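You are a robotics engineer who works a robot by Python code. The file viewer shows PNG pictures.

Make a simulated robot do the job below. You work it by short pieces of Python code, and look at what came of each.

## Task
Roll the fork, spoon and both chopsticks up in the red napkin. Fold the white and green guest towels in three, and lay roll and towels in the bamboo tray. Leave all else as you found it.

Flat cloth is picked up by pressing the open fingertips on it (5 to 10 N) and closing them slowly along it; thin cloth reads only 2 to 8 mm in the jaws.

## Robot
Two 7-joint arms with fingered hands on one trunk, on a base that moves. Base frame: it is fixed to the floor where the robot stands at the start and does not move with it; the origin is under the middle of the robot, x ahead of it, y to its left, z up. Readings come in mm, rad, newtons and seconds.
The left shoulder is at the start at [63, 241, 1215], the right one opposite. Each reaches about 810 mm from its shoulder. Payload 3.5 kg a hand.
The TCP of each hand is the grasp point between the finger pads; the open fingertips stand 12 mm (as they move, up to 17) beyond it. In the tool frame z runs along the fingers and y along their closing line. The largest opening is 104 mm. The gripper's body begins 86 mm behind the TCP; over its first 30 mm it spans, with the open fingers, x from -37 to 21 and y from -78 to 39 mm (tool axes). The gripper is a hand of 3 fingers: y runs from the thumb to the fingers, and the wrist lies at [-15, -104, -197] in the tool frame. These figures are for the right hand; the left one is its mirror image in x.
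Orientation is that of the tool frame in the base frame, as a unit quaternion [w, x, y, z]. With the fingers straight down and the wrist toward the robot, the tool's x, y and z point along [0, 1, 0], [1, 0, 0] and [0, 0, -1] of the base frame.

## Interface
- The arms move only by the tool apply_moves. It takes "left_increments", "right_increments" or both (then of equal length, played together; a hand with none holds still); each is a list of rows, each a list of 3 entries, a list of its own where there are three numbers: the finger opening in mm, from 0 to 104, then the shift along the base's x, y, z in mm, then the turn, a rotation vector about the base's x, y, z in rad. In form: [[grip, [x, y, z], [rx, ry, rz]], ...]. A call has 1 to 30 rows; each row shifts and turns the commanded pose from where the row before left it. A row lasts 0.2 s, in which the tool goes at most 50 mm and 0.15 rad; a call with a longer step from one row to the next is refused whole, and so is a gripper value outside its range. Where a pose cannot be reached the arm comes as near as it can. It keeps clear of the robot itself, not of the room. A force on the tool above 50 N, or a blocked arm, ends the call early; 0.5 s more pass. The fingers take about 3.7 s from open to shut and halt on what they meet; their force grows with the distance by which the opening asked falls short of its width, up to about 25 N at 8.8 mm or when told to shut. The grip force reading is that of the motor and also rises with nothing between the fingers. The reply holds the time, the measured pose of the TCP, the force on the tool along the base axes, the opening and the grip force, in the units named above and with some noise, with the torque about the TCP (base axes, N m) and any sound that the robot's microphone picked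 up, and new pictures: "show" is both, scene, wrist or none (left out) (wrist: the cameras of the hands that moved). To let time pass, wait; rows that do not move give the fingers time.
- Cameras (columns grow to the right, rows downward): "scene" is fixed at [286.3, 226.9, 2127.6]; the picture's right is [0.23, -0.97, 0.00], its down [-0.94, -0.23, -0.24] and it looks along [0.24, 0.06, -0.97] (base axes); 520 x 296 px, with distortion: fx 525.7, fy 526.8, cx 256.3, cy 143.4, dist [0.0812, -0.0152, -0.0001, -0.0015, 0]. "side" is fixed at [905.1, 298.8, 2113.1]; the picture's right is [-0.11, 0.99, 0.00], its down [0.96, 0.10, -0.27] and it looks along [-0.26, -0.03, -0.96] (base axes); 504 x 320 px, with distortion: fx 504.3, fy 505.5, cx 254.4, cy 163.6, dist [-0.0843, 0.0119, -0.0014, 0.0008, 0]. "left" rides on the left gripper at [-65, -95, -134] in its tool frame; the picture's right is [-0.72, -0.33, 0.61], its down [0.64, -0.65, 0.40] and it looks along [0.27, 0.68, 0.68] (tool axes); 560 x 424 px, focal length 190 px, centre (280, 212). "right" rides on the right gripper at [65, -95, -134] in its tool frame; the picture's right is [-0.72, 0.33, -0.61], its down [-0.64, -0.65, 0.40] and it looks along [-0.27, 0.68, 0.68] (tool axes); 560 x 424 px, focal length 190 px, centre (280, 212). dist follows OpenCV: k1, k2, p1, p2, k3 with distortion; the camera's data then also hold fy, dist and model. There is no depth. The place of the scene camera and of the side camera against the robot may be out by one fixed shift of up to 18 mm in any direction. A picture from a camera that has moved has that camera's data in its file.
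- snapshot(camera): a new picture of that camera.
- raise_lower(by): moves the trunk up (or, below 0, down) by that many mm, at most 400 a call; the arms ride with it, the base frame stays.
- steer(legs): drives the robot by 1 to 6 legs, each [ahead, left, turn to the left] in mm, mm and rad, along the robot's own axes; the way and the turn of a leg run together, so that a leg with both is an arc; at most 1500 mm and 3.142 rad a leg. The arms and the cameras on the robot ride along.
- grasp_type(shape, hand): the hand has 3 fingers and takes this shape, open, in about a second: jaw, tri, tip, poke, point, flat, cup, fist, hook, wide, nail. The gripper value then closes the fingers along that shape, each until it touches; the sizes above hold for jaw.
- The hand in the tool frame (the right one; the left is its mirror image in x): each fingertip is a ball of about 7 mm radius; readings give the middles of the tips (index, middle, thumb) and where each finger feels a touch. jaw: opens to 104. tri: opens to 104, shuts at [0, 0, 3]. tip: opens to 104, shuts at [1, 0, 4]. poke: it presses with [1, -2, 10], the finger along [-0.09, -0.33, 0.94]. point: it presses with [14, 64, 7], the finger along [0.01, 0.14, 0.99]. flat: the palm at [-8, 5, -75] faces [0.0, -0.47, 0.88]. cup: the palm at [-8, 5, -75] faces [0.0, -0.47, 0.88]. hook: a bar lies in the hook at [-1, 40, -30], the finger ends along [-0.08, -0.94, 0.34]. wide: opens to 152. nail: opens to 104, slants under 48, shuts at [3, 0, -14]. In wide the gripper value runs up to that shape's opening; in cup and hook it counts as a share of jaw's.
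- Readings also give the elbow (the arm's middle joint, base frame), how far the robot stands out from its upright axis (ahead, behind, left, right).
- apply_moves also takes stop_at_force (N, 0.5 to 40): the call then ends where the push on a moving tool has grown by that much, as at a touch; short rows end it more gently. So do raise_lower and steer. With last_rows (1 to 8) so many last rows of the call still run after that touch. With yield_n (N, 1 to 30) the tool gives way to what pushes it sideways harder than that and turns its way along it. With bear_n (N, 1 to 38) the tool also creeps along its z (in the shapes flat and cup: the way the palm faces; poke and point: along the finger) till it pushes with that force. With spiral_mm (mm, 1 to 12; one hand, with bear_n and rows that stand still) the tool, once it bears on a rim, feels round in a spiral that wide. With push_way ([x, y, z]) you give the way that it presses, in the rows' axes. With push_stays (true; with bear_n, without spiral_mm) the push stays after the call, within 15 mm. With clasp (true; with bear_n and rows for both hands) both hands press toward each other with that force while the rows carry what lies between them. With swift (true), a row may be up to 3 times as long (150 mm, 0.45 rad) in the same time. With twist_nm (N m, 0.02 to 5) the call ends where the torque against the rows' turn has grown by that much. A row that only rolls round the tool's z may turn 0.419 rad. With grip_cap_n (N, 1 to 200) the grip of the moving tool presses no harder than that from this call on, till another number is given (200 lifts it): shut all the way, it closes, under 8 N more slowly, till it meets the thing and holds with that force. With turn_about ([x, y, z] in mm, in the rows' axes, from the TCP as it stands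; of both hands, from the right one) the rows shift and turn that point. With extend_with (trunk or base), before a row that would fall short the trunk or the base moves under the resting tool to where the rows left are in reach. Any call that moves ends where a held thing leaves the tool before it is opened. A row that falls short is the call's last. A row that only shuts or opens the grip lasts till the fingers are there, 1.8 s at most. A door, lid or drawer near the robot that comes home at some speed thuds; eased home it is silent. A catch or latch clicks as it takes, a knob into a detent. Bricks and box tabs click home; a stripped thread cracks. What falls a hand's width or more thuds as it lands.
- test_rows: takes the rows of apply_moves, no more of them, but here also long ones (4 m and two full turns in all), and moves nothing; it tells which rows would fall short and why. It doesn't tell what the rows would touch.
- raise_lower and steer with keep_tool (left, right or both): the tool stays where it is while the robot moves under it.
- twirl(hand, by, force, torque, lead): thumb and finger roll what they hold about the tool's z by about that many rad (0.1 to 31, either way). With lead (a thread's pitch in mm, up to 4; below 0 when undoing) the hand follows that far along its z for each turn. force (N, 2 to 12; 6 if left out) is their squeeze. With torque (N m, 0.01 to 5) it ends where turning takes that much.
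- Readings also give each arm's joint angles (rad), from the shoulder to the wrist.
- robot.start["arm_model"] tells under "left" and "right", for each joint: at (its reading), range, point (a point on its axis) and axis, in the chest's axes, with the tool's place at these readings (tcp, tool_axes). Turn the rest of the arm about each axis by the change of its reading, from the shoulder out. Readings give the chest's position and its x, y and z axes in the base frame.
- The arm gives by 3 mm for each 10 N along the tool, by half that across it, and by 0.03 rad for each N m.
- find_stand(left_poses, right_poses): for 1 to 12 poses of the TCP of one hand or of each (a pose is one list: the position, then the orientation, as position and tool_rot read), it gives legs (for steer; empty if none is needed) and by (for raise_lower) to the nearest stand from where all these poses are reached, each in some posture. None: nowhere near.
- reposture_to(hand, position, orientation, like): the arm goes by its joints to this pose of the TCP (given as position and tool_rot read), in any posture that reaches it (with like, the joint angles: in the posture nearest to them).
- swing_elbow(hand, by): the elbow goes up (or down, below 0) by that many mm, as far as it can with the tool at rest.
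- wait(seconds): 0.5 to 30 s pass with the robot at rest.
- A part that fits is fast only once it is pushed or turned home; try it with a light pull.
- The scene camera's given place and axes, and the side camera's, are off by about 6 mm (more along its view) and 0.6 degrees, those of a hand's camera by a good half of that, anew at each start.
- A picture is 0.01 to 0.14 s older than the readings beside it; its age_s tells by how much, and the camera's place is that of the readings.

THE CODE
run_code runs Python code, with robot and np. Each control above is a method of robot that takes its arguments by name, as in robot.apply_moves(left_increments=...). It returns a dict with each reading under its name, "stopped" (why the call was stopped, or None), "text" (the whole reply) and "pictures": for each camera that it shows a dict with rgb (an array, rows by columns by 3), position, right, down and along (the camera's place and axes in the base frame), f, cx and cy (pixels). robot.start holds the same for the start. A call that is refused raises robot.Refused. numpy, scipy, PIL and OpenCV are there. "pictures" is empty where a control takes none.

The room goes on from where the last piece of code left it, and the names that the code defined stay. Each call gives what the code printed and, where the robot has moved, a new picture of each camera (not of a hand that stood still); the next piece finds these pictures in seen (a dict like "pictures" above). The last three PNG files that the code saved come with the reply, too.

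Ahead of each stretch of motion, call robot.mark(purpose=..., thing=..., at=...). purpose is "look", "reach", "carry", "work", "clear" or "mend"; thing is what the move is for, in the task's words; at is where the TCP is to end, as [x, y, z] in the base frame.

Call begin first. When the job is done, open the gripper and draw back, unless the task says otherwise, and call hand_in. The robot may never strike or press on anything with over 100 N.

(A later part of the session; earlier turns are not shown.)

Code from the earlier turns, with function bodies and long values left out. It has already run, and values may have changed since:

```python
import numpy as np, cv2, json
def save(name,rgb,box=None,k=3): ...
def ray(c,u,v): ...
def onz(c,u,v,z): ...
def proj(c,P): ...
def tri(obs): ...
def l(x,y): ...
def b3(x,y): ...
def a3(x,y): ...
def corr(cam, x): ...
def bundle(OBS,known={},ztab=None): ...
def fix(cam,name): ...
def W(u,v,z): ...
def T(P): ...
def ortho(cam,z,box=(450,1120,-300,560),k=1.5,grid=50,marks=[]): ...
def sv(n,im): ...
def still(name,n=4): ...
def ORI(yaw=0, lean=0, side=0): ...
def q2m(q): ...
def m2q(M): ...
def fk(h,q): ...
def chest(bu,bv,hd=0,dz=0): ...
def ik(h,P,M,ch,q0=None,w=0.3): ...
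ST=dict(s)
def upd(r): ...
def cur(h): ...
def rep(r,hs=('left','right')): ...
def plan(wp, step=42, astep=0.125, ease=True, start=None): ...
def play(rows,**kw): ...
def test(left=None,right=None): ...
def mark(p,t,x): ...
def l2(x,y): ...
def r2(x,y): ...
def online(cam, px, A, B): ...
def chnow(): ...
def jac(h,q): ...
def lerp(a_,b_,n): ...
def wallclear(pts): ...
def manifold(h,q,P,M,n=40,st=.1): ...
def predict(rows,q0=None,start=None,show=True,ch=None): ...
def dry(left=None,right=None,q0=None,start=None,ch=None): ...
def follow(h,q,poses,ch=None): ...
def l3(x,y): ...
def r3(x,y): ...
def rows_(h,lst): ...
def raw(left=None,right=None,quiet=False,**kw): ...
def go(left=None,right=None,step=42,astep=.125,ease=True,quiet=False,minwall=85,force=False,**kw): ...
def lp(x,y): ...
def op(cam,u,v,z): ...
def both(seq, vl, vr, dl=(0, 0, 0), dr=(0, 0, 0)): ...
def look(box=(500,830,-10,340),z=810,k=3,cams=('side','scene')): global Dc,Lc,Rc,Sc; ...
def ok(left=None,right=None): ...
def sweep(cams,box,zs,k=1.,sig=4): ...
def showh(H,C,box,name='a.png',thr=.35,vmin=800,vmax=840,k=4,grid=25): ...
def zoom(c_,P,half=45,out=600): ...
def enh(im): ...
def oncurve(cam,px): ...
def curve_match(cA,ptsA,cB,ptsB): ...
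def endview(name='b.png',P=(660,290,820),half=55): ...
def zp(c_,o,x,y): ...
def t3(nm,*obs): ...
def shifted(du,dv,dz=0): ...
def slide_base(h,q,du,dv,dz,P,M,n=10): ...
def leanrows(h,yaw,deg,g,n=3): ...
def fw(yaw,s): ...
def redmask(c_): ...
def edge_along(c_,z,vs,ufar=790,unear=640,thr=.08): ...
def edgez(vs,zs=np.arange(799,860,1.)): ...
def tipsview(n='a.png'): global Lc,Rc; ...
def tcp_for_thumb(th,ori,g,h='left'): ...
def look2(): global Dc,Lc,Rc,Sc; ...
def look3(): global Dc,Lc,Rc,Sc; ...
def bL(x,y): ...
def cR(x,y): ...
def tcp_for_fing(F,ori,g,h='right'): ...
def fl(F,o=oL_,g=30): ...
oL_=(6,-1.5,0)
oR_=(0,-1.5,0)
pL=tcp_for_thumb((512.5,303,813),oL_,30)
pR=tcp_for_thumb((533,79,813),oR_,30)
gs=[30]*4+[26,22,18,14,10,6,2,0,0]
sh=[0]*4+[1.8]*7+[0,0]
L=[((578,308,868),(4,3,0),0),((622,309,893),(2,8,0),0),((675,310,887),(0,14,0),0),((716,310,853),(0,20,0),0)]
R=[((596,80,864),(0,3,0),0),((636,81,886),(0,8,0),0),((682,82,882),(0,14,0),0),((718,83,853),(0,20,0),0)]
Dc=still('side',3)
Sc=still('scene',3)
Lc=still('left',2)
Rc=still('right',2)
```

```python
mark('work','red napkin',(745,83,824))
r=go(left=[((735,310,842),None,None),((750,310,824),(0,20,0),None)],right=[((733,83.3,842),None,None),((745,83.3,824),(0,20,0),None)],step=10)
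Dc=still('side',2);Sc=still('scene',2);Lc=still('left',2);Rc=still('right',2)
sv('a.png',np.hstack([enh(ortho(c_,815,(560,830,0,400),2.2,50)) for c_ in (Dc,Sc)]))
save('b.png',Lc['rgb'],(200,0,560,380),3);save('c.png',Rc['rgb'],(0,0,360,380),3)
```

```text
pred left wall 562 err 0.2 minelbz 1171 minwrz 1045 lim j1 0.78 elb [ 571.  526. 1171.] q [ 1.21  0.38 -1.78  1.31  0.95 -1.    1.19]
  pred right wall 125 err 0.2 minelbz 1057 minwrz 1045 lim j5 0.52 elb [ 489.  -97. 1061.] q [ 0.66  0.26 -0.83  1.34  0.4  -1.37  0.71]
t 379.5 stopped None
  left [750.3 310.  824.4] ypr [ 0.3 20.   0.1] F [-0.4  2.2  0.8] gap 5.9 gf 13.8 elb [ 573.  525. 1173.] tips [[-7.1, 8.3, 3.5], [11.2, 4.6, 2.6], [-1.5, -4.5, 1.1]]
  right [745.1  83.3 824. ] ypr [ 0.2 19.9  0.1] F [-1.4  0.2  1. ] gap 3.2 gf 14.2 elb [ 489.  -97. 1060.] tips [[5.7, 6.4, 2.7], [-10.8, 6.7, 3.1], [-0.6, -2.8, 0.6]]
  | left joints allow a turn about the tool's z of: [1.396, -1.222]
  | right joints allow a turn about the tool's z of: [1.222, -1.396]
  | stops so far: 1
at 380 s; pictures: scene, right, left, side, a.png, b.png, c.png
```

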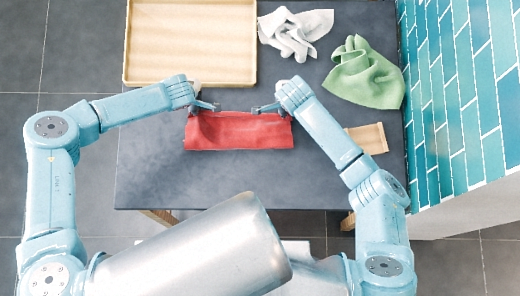

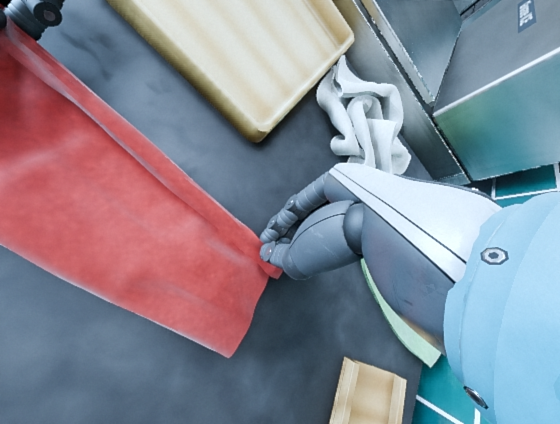

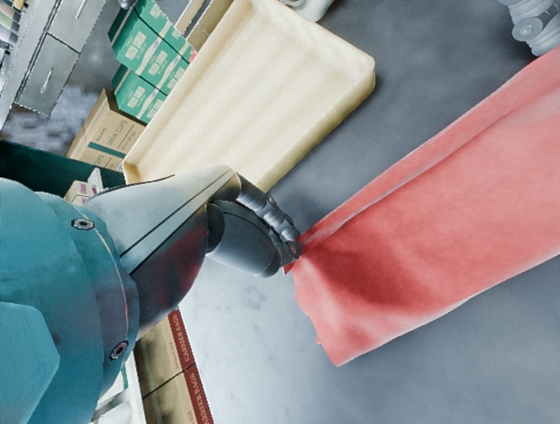

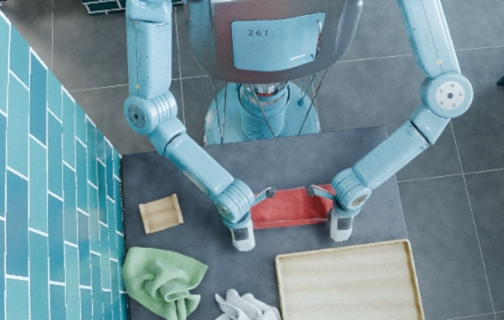

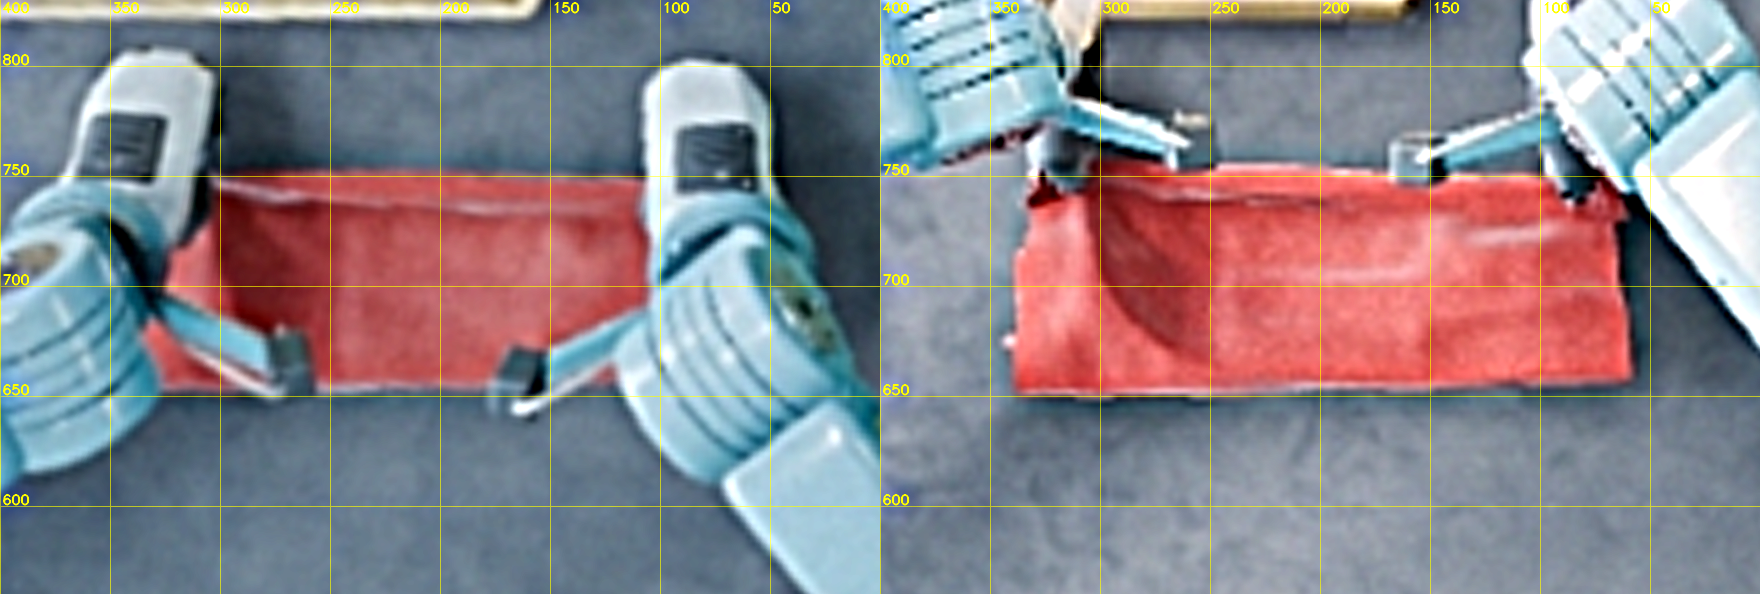

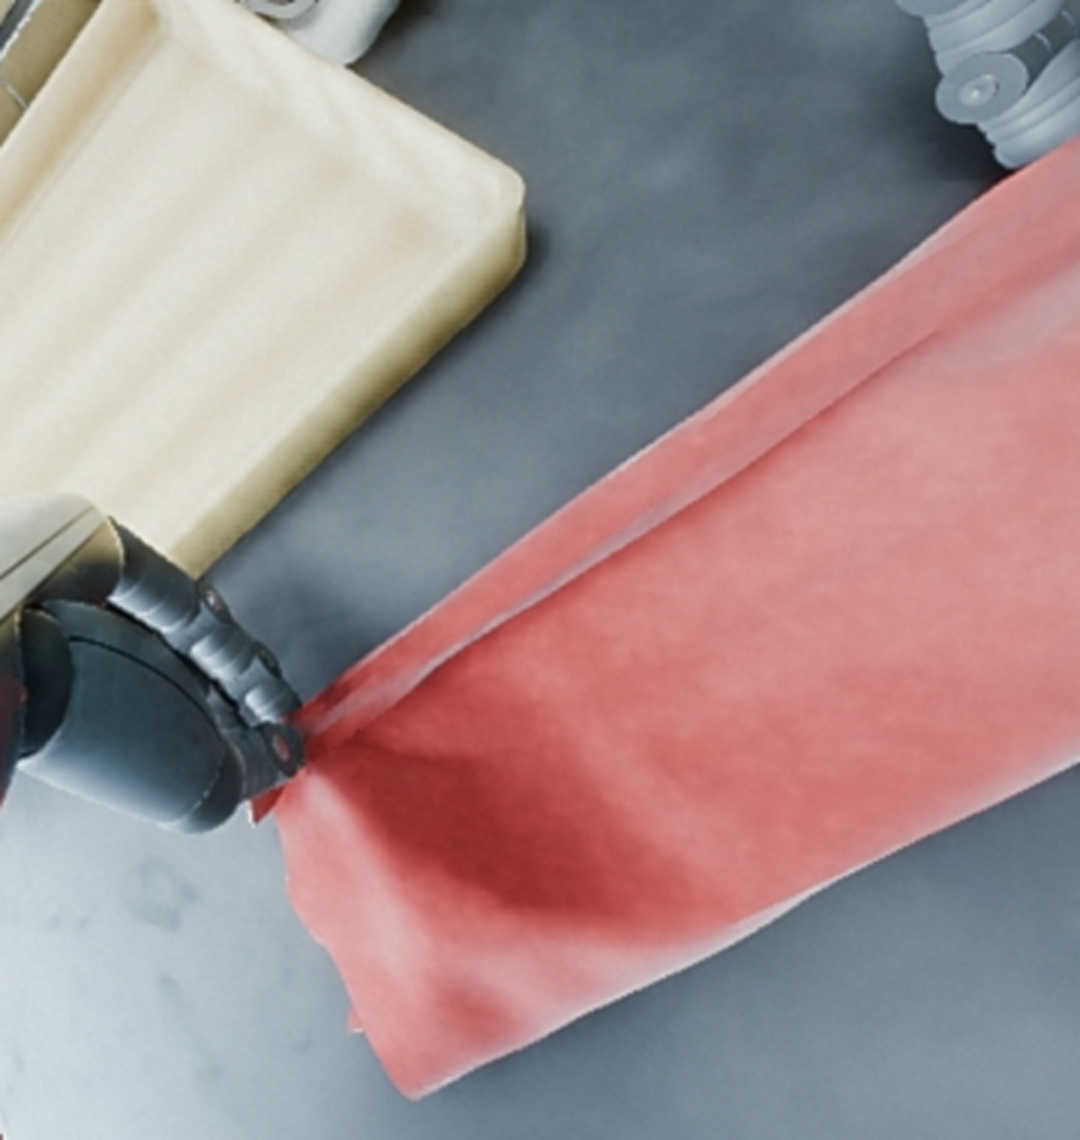

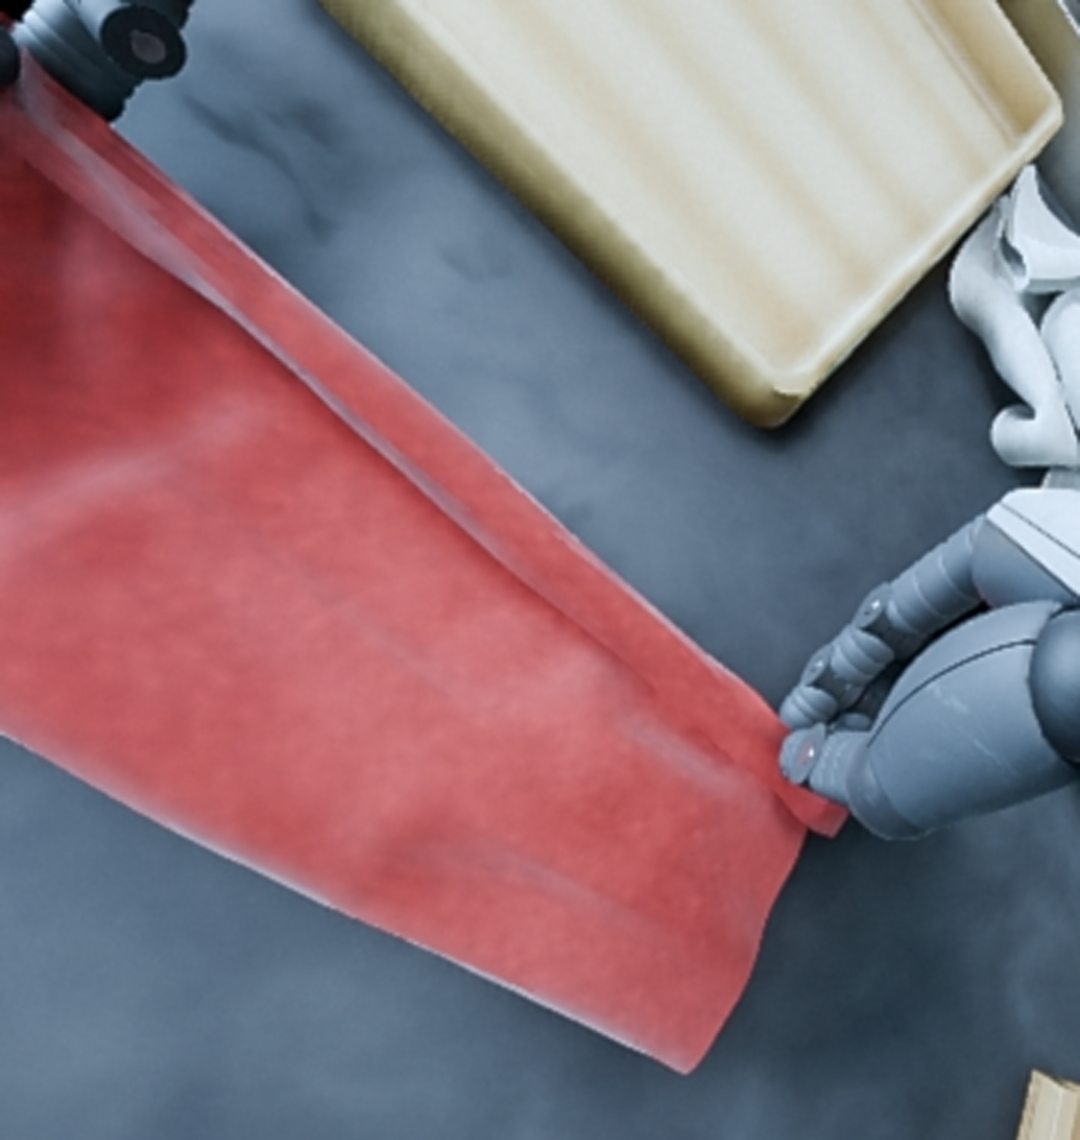

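```python
mark('work','red napkin',(760,83,819))
r=go(left=[((765,310,819),None,None)],right=[((760,83.3,819),None,None)],step=6,quiet=True);rep(r,['left','right'])
Dc=still('side',2);Sc=still('scene',2);Lc=still('left',2);Rc=still('right',2)
sv('a.png',np.hstack([enh(ortho(c_,815,(560,830,0,400),2.2,50)) for c_ in (Dc,Sc)]))
sv('b.png',np.hstack([enh(Lc['rgb'][0:400,240:560].repeat(3,0).repeat(3,1)),enh(Rc['rgb'][0:400,0:320].repeat(3,0).repeat(3,1))]))
box=(630,790,50,350)
H,C=sweep([Lc,Rc],box,np.arange(800,842,1.),1.,5);showh(H,C,box,'c.png',.3,800,840,5,25)
```

```text
t 381.4 stopped None
  left [765.2 309.7 818.4] ypr [ 0.3 20.1  0.2] F [-0.3  2.2  0. ] gap 5.9 gf 13.8 elb [ 575.  514. 1169.] tips [[-7.1, 8.3, 3.5], [11.2, 4.6, 2.6], [-1.5, -4.5, 1.1]]
  right [760.1  83.1 819.3] ypr [ 0.2 19.9  0.1] F [-1.   0.2  0.5] gap 3.2 gf 14.6 elb [ 498.  -88. 1065.] tips [[5.7, 6.4, 2.7], [-10.8, 6.7, 3.1], [-0.6, -2.8, 0.6]]
  | left joints allow a turn about the tool's z of: [1.222, -1.047]
  | right joints allow a turn about the tool's z of: [1.047, -1.222]
  | stops so far: 1
at 382 s; pictures: scene, right, left, side, a.png, b.png, c.png
```

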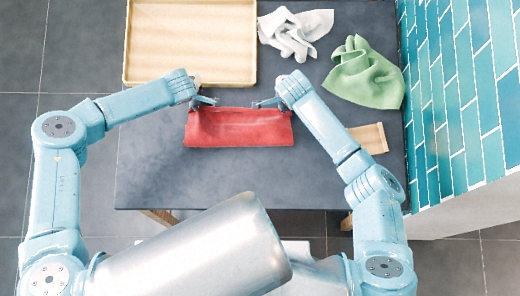

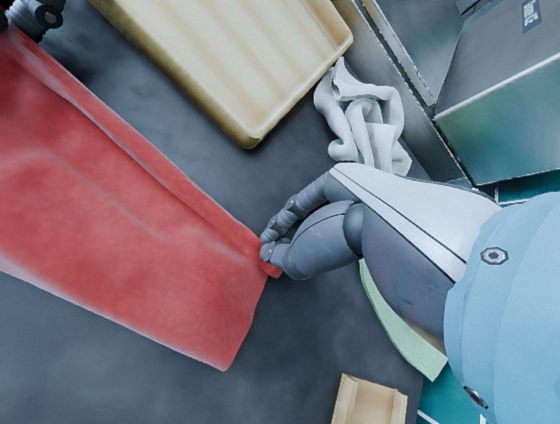

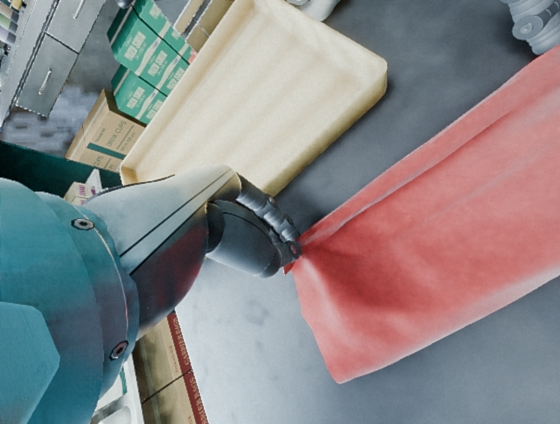

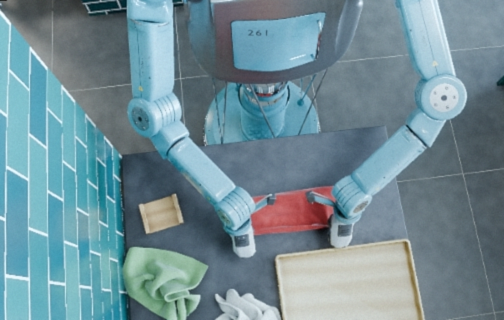

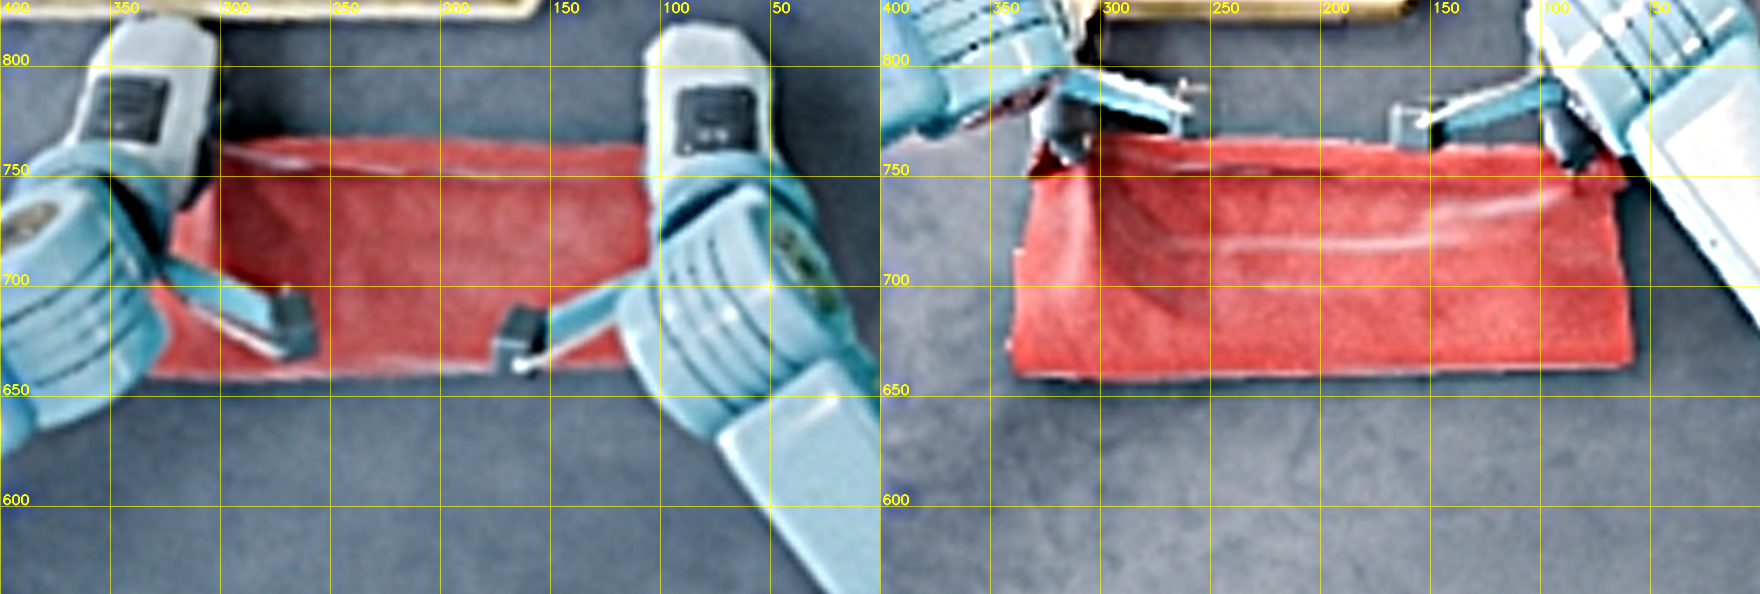

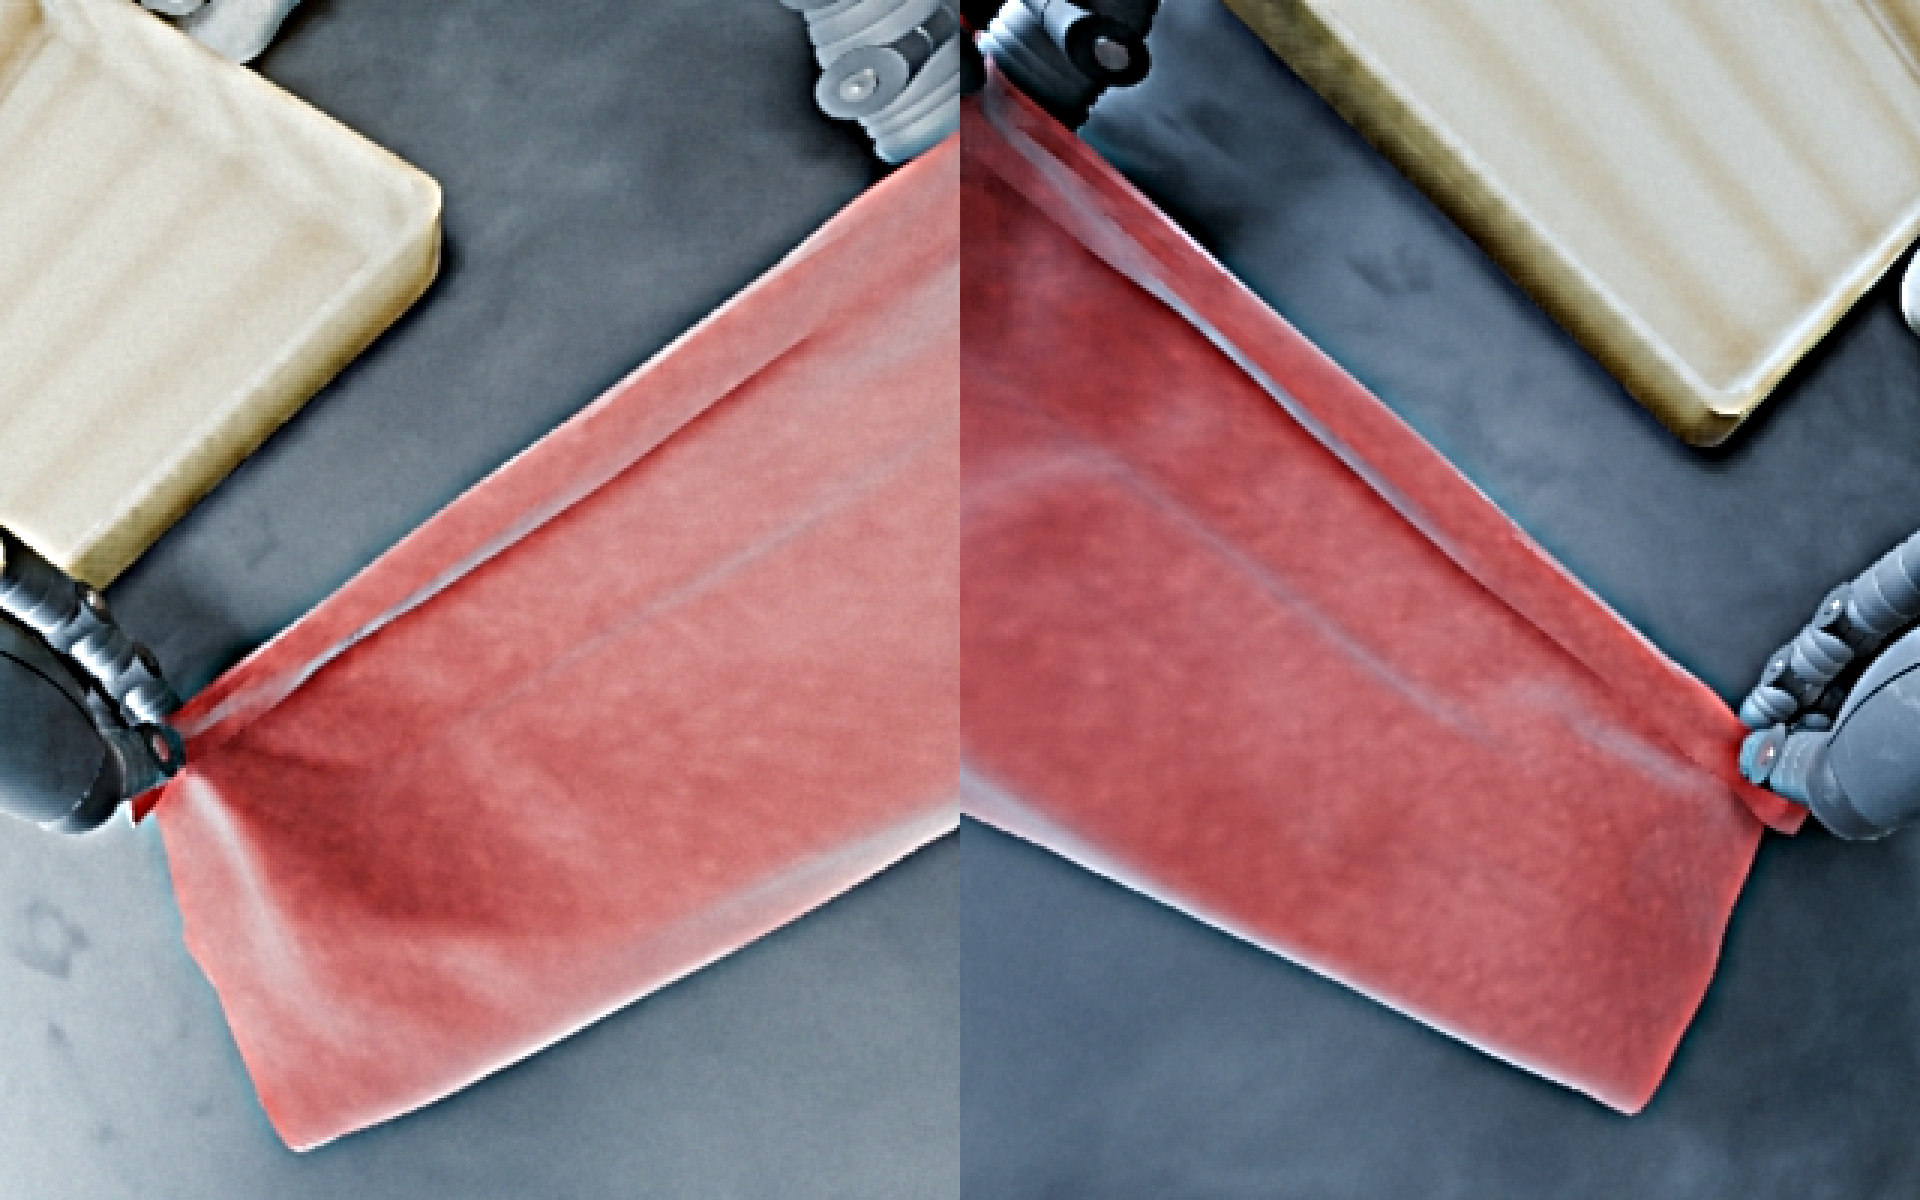

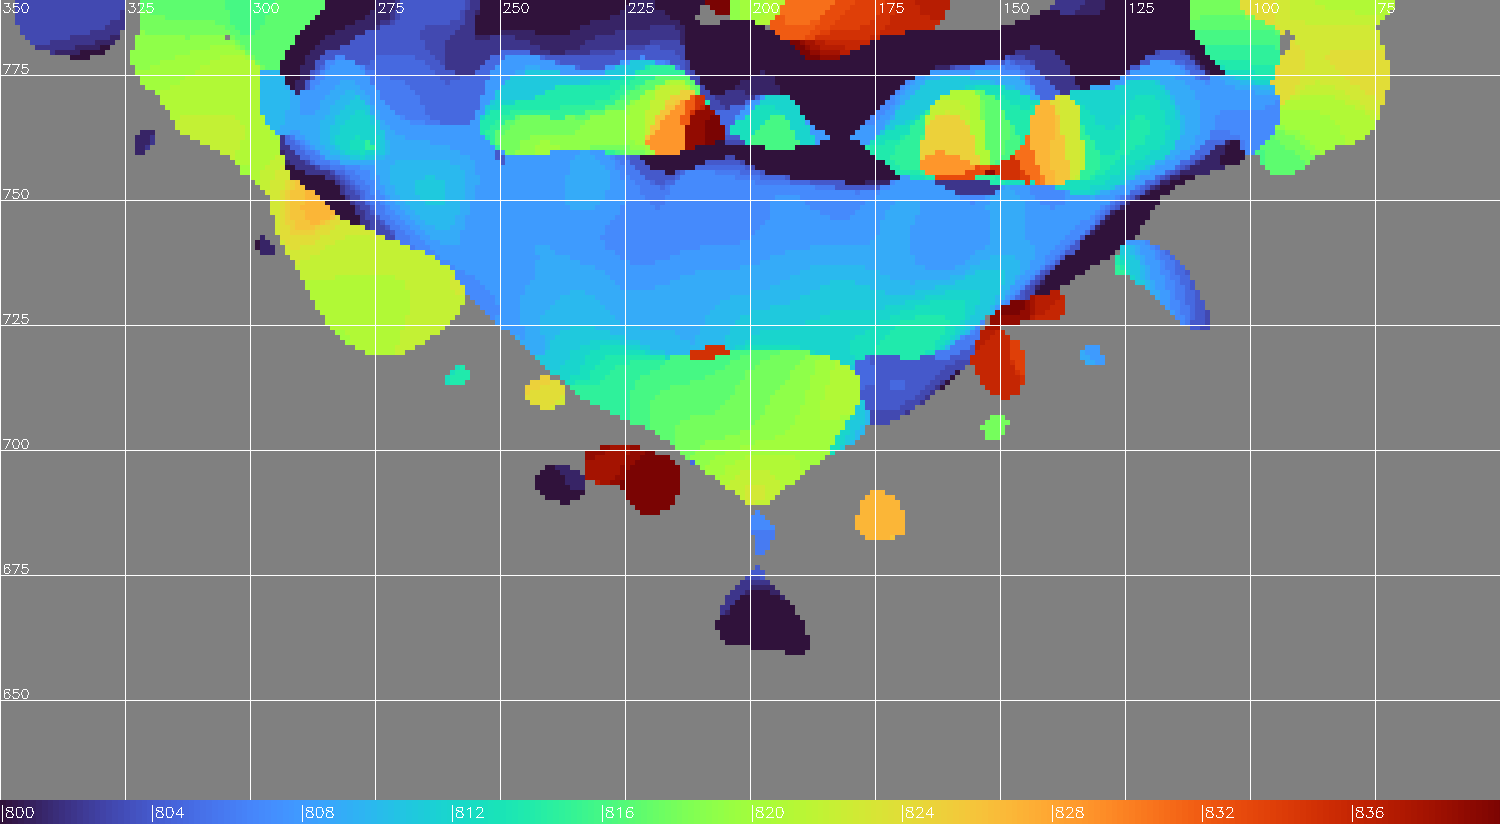

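```python
def rearline(c_,z=810,vs=(330,300,250,200,150,100,70),u0=620,u1=800):
    k=4;box=(u0,u1,40,360);im=ortho(c_,z,box,k,0).astype(float);red=(im[...,0]-im[...,2])
    out=[]
    for v in vs:
        x=int((box[3]-v)*k);col=red[:,x-6:x+6].mean(1);thr=(np.percentile(col,90)+np.percentile(col,5))/2
        ii=np.where(col>thr)[0];out.append((v,round(u1-ii.max()/k,1),round(u1-ii.min()/k,1)))
    return out
print(rearline(Sc))
mark('work','red napkin',(772,83,817))
r=go(left=[((777,310,817),None,None)],right=[((772,83.3,817),None,None)],step=6,quiet=True);rep(r,['left','right'])
Dc=still('side',2);Sc=still('scene',3);Lc=still('left',2);Rc=still('right',2)
print(rearline(Sc))
sv('a.png',np.hstack([enh(ortho(c_,815,(560,830,0,400),2.2,50)) for c_ in (Dc,Sc)]))
sv('b.png',np.hstack([enh(Lc['rgb'][0:424,240:560].repeat(3,0).repeat(3,1)),enh(Rc['rgb'][0:424,0:320].repeat(3,0).repeat(3,1))]))
```

```text
[(330, np.float64(661.0), np.float64(758.5)), (300, np.float64(658.2), np.float64(770.8)), (250, np.float64(661.5), np.float64(768.2)), (200, np.float64(661.5), np.float64(767.2)), (150, np.float64(664.2), np.float64(763.0)), (100, np.float64(663.5), np.float64(766.0)), (70, np.float64(664.8), np.float64(762.0))]
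t 383.9 stopped None
  left [776.9 310.5 817.5] ypr [ 0.3 19.9  0.2] F [-1.3  2.4  0.9] gap 5.5 gf 14.4 elb [ 576.  505. 1168.] tips [[-7.1, 8.3, 3.5], [11.2, 4.6, 2.6], [-1.5, -4.5, 1.1]]
  right [771.7  83.2 817.2] ypr [ 0.2 19.9 -0. ] F [-1.1  0.3  0.6] gap 3.2 gf 13.6 elb [ 506.  -81. 1070.] tips [[5.7, 6.4, 2.7], [-10.8, 6.7, 3.1], [-0.6, -2.8, 0.6]]
  | left_touch: [-, [11.6, 44.5, -30.3], -]
  | left joints allow a turn about the tool's z of: [1.047, -0.873]
  | right joints allow a turn about the tool's z of: [1.047, -1.047]
  | stops so far: 1
[(330, np.float64(667.0), np.float64(769.2)), (300, np.float64(668.0), np.float64(783.0)), (250, np.float64(667.8), np.float64(780.0)), (200, np.float64(667.5), np.float64(778.5)), (150, np.float64(668.5), np.float64(775.8)), (100, np.float64(670.2), np.float64(776.8)), (70, np.float64(670.0), np.float64(773.0))]
at 385 s; pictures: scene, right, left, side, a.png, b.png
```

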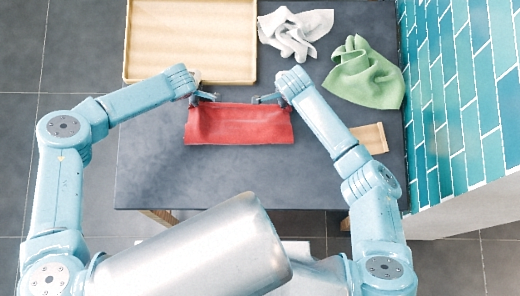

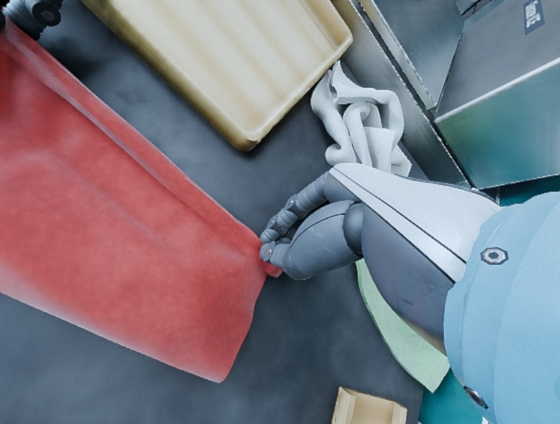

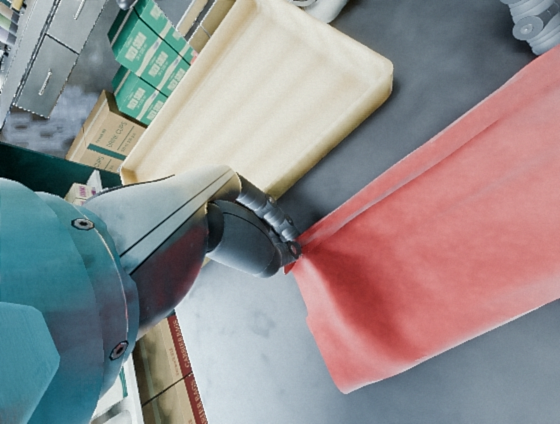

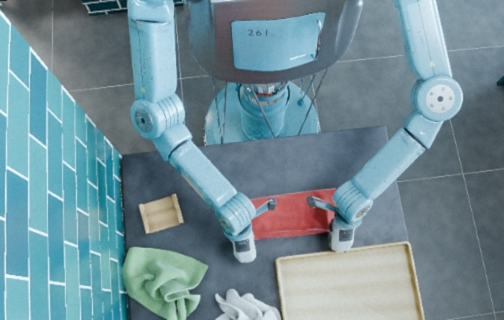

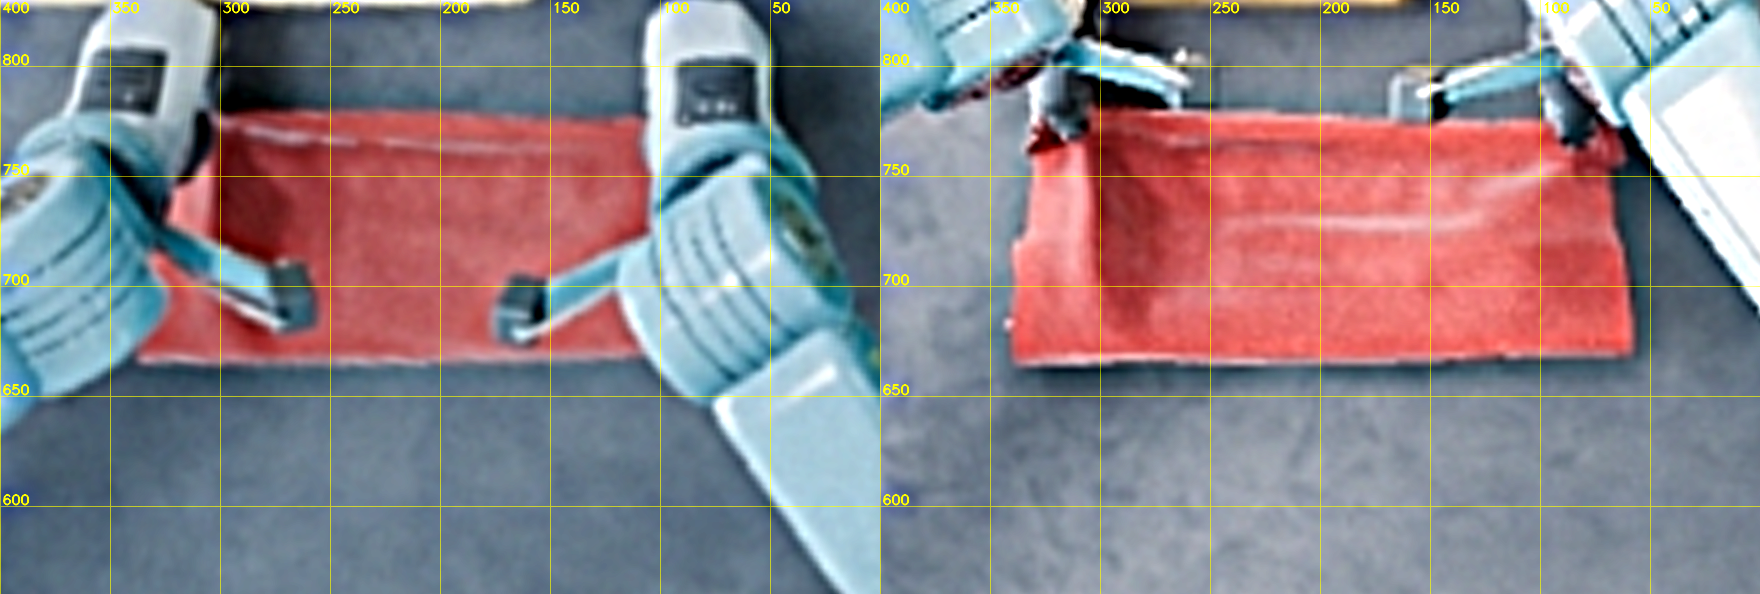

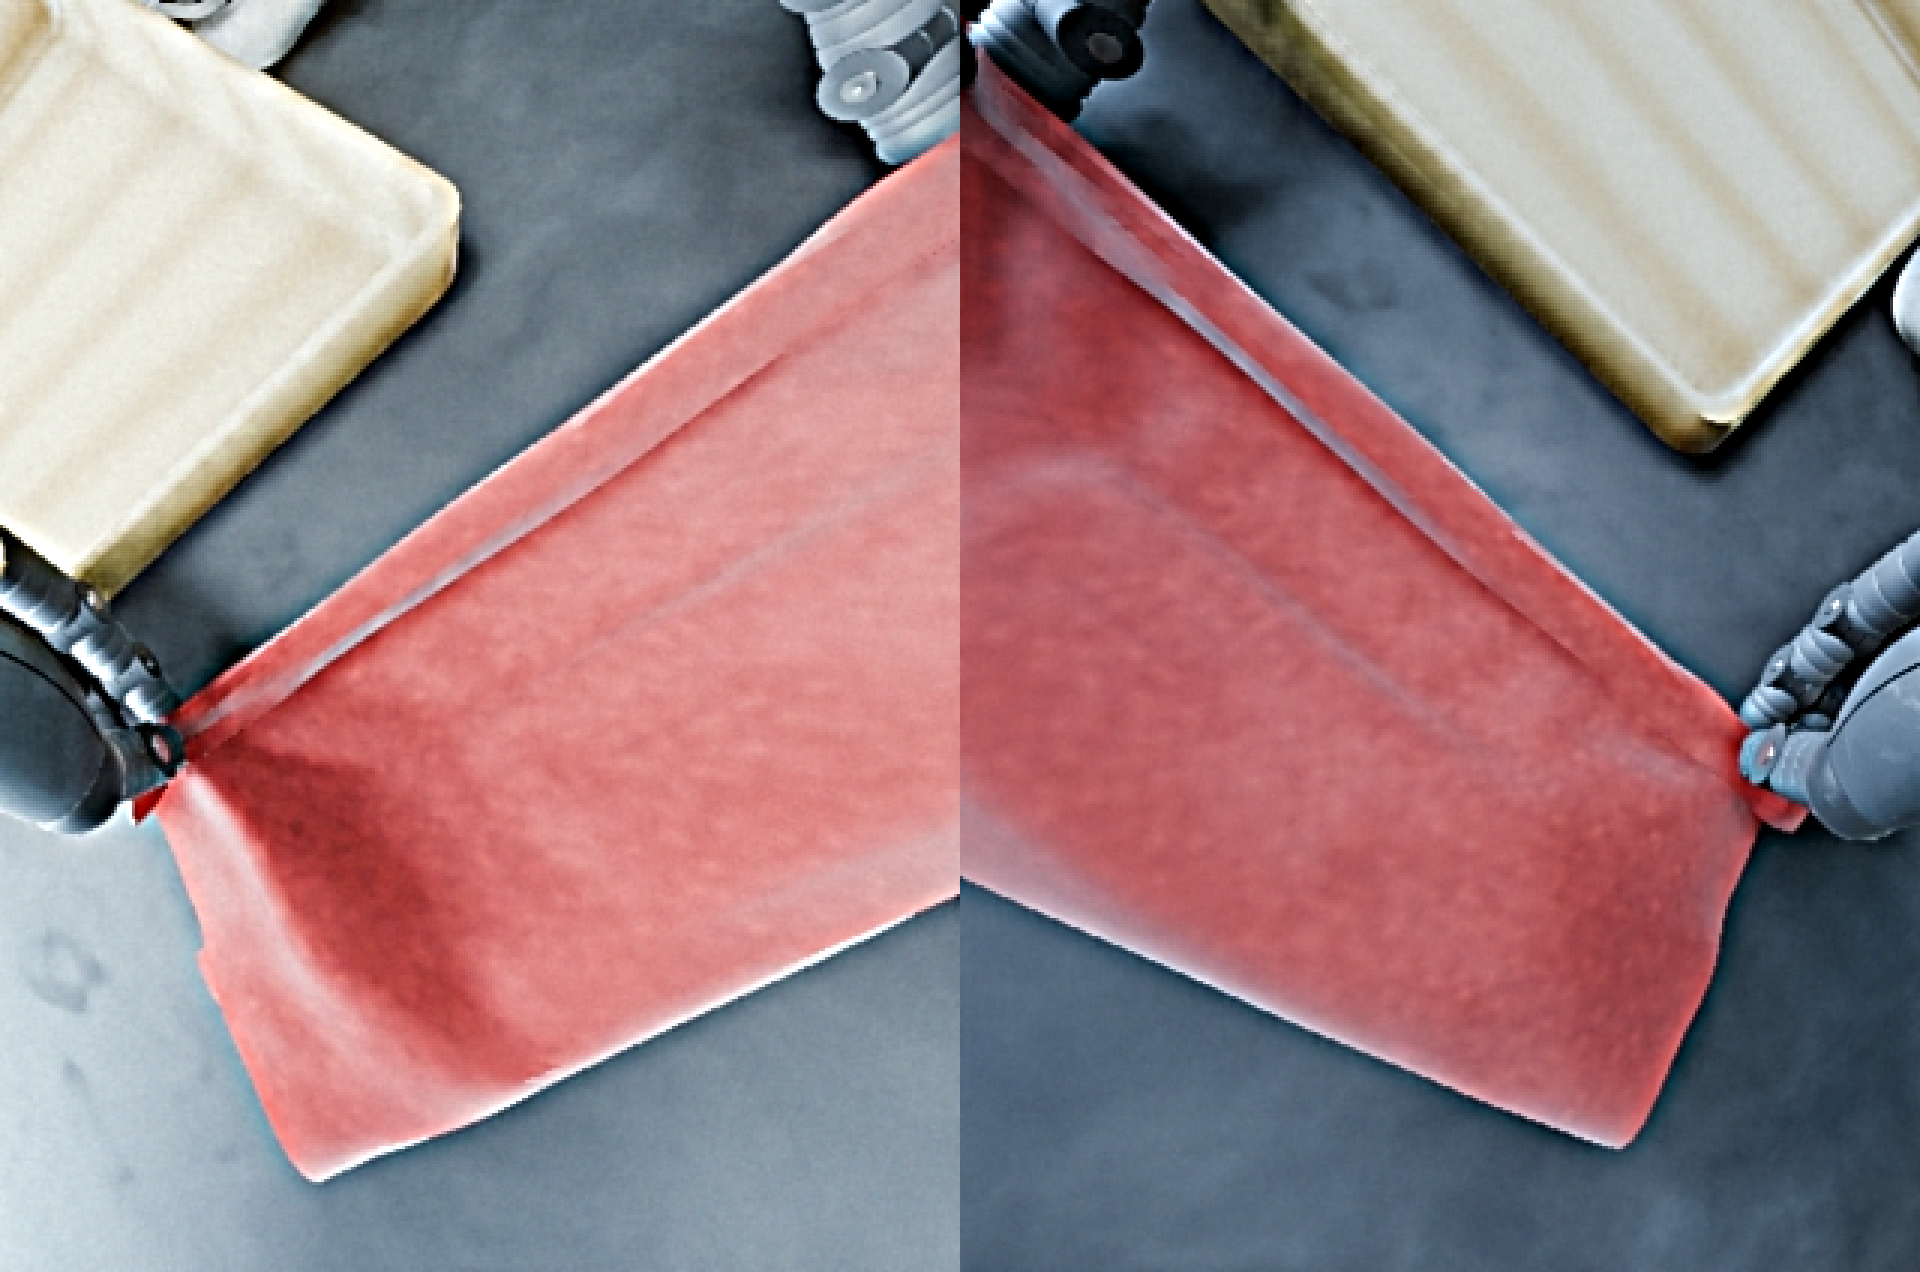

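```python
mark('clear','red napkin',(765,83,845))
r=go(left=[((775,310,816),(0,6,0),None)],right=[((770.5,83.3,816),(0,6,0),None)],step=10,quiet=True);rep(r,['left','right'])
r=raw(left=[(12,(-2,0,0)),(20,(-3,0,0)),(26,(-2,0,2)),(26,(0,0,6))],right=[(12,(-2,0,0)),(20,(-3,0,0)),(26,(-2,0,2)),(26,(0,0,6))])
mark('reach','red napkin roll',(700,70,875))
r=go(left=[((764,312,850),None,26),((703,328,875),(0,0,0),76)],right=[((760,82,850),None,26),((703,70,875),(0,0,0),76)],step=30)
Dc=still('side',2);Sc=still('scene',3);Lc=still('left',2);Rc=still('right',2)
print(rearline(Sc))
sv('a.png',np.hstack([enh(ortho(c_,812,(600,850,0,400),2.2,50)) for c_ in (Dc,Sc)]))
sv('b.png',np.hstack([enh(Lc['rgb'][0:424,240:560].repeat(3,0).repeat(3,1)),enh(Rc['rgb'][0:424,0:320].repeat(3,0).repeat(3,1))]))
```

```text
t 386.5 stopped None
  left [775.6 309.9 815.4] ypr [-0.   5.9  0. ] F [-0.5  1.1 -0.4] gap 5.7 gf 13.8 elb [ 564.  531. 1162.] tips [[-7.1, 8.3, 3.5], [11.2, 4.6, 2.6], [-1.5, -4.5, 1.1]]
  right [771.   83.7 816.2] ypr [-0.4  6.1  0.1] F [-0.5  0.5  0.6] gap 3.2 gf 13.6 elb [ 469. -105. 1049.] tips [[5.7, 6.4, 2.7], [-10.8, 6.7, 3.1], [-0.6, -2.8, 0.6]]
  | left joints allow a turn about the tool's z of: [0.698, -1.396]
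  | right joints allow a turn about the tool's z of: [1.396, -1.571]
  | stops so far: 1
t 387.8 stopped None
  left [768.8 310.3 823.1] ypr [-0.  6. -0.] F [0.2 1.2 0.6] gap 27.0 gf 0.1 elb [ 563.  538. 1165.] tips [[-6.6, 20.4, 4.8], [11.0, 19.0, 4.0], [-0.1, -20.8, 3.4]]
  right [764.5  83.3 823.8] ypr [-0.4  6.1  0.1] F [-0.5  0.   0.1] gap 26.2 gf 0.0 elb [ 465. -109. 1048.] tips [[5.3, 21.8, 4.1], [-10.5, 20.9, 3.7], [-0.1, -20.7, 2.7]]
  | left joints allow a turn about the tool's z of: [0.698, -1.396]
  | right joints allow a turn about the tool's z of: [1.396, -1.745]
  | stops so far: 1
  pred left wall 564 err 0.0 minelbz 1173 minwrz 1045 lim j3 0.59 elb [ 542.  595. 1181.] q [ 1.2   0.62 -1.85  1.92  0.34 -1.22  1.69]
  pred right wall 107 err 0.0 minelbz 1041 minwrz 1046 lim j3 0.59 elb [ 419. -157. 1041.] q [ 0.41  0.47 -0.85  1.92  0.06 -1.37  0.92]
t 389.3 stopped None
  left [702.6 327.7 875.7] ypr [-0.1 -0.2 -0.1] F [ 0.1  0.3 -0.1] gap 75.4 gf 0.1 elb [ 542.  595. 1180.] tips [[-5.7, 45.1, 4.6], [10.9, 45.2, 3.5], [-0.6, -46.1, 3.8]]
  right [702.8  69.9 875. ] ypr [ 0.  -0.2 -0. ] F [-0.3  0.4  0.1] gap 76.2 gf 0.0 elb [ 420. -159. 1042.] tips [[5.5, 44.3, 5.0], [-11.2, 44.9, 3.8], [-0.1, -45.6, 3.0]]
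  | left joints allow a turn about the tool's z of: [1.047, -1.92]
  | right joints allow a turn about the tool's z of: [1.222, -3.84]
  | stops so far: 1
[(330, np.float64(679.8), np.float64(766.8)), (300, np.float64(667.2), np.float64(782.5)), (250, np.float64(665.8), np.float64(774.0)), (200, np.float64(666.2), np.float64(770.0)), (150, np.float64(667.0), np.float64(770.5)), (100, np.float64(677.0), np.float64(773.0)), (70, np.float64(620.2), np.float64(800.0))]
at 389 s; pictures: scene, right, left, side, a.png, b.png
```

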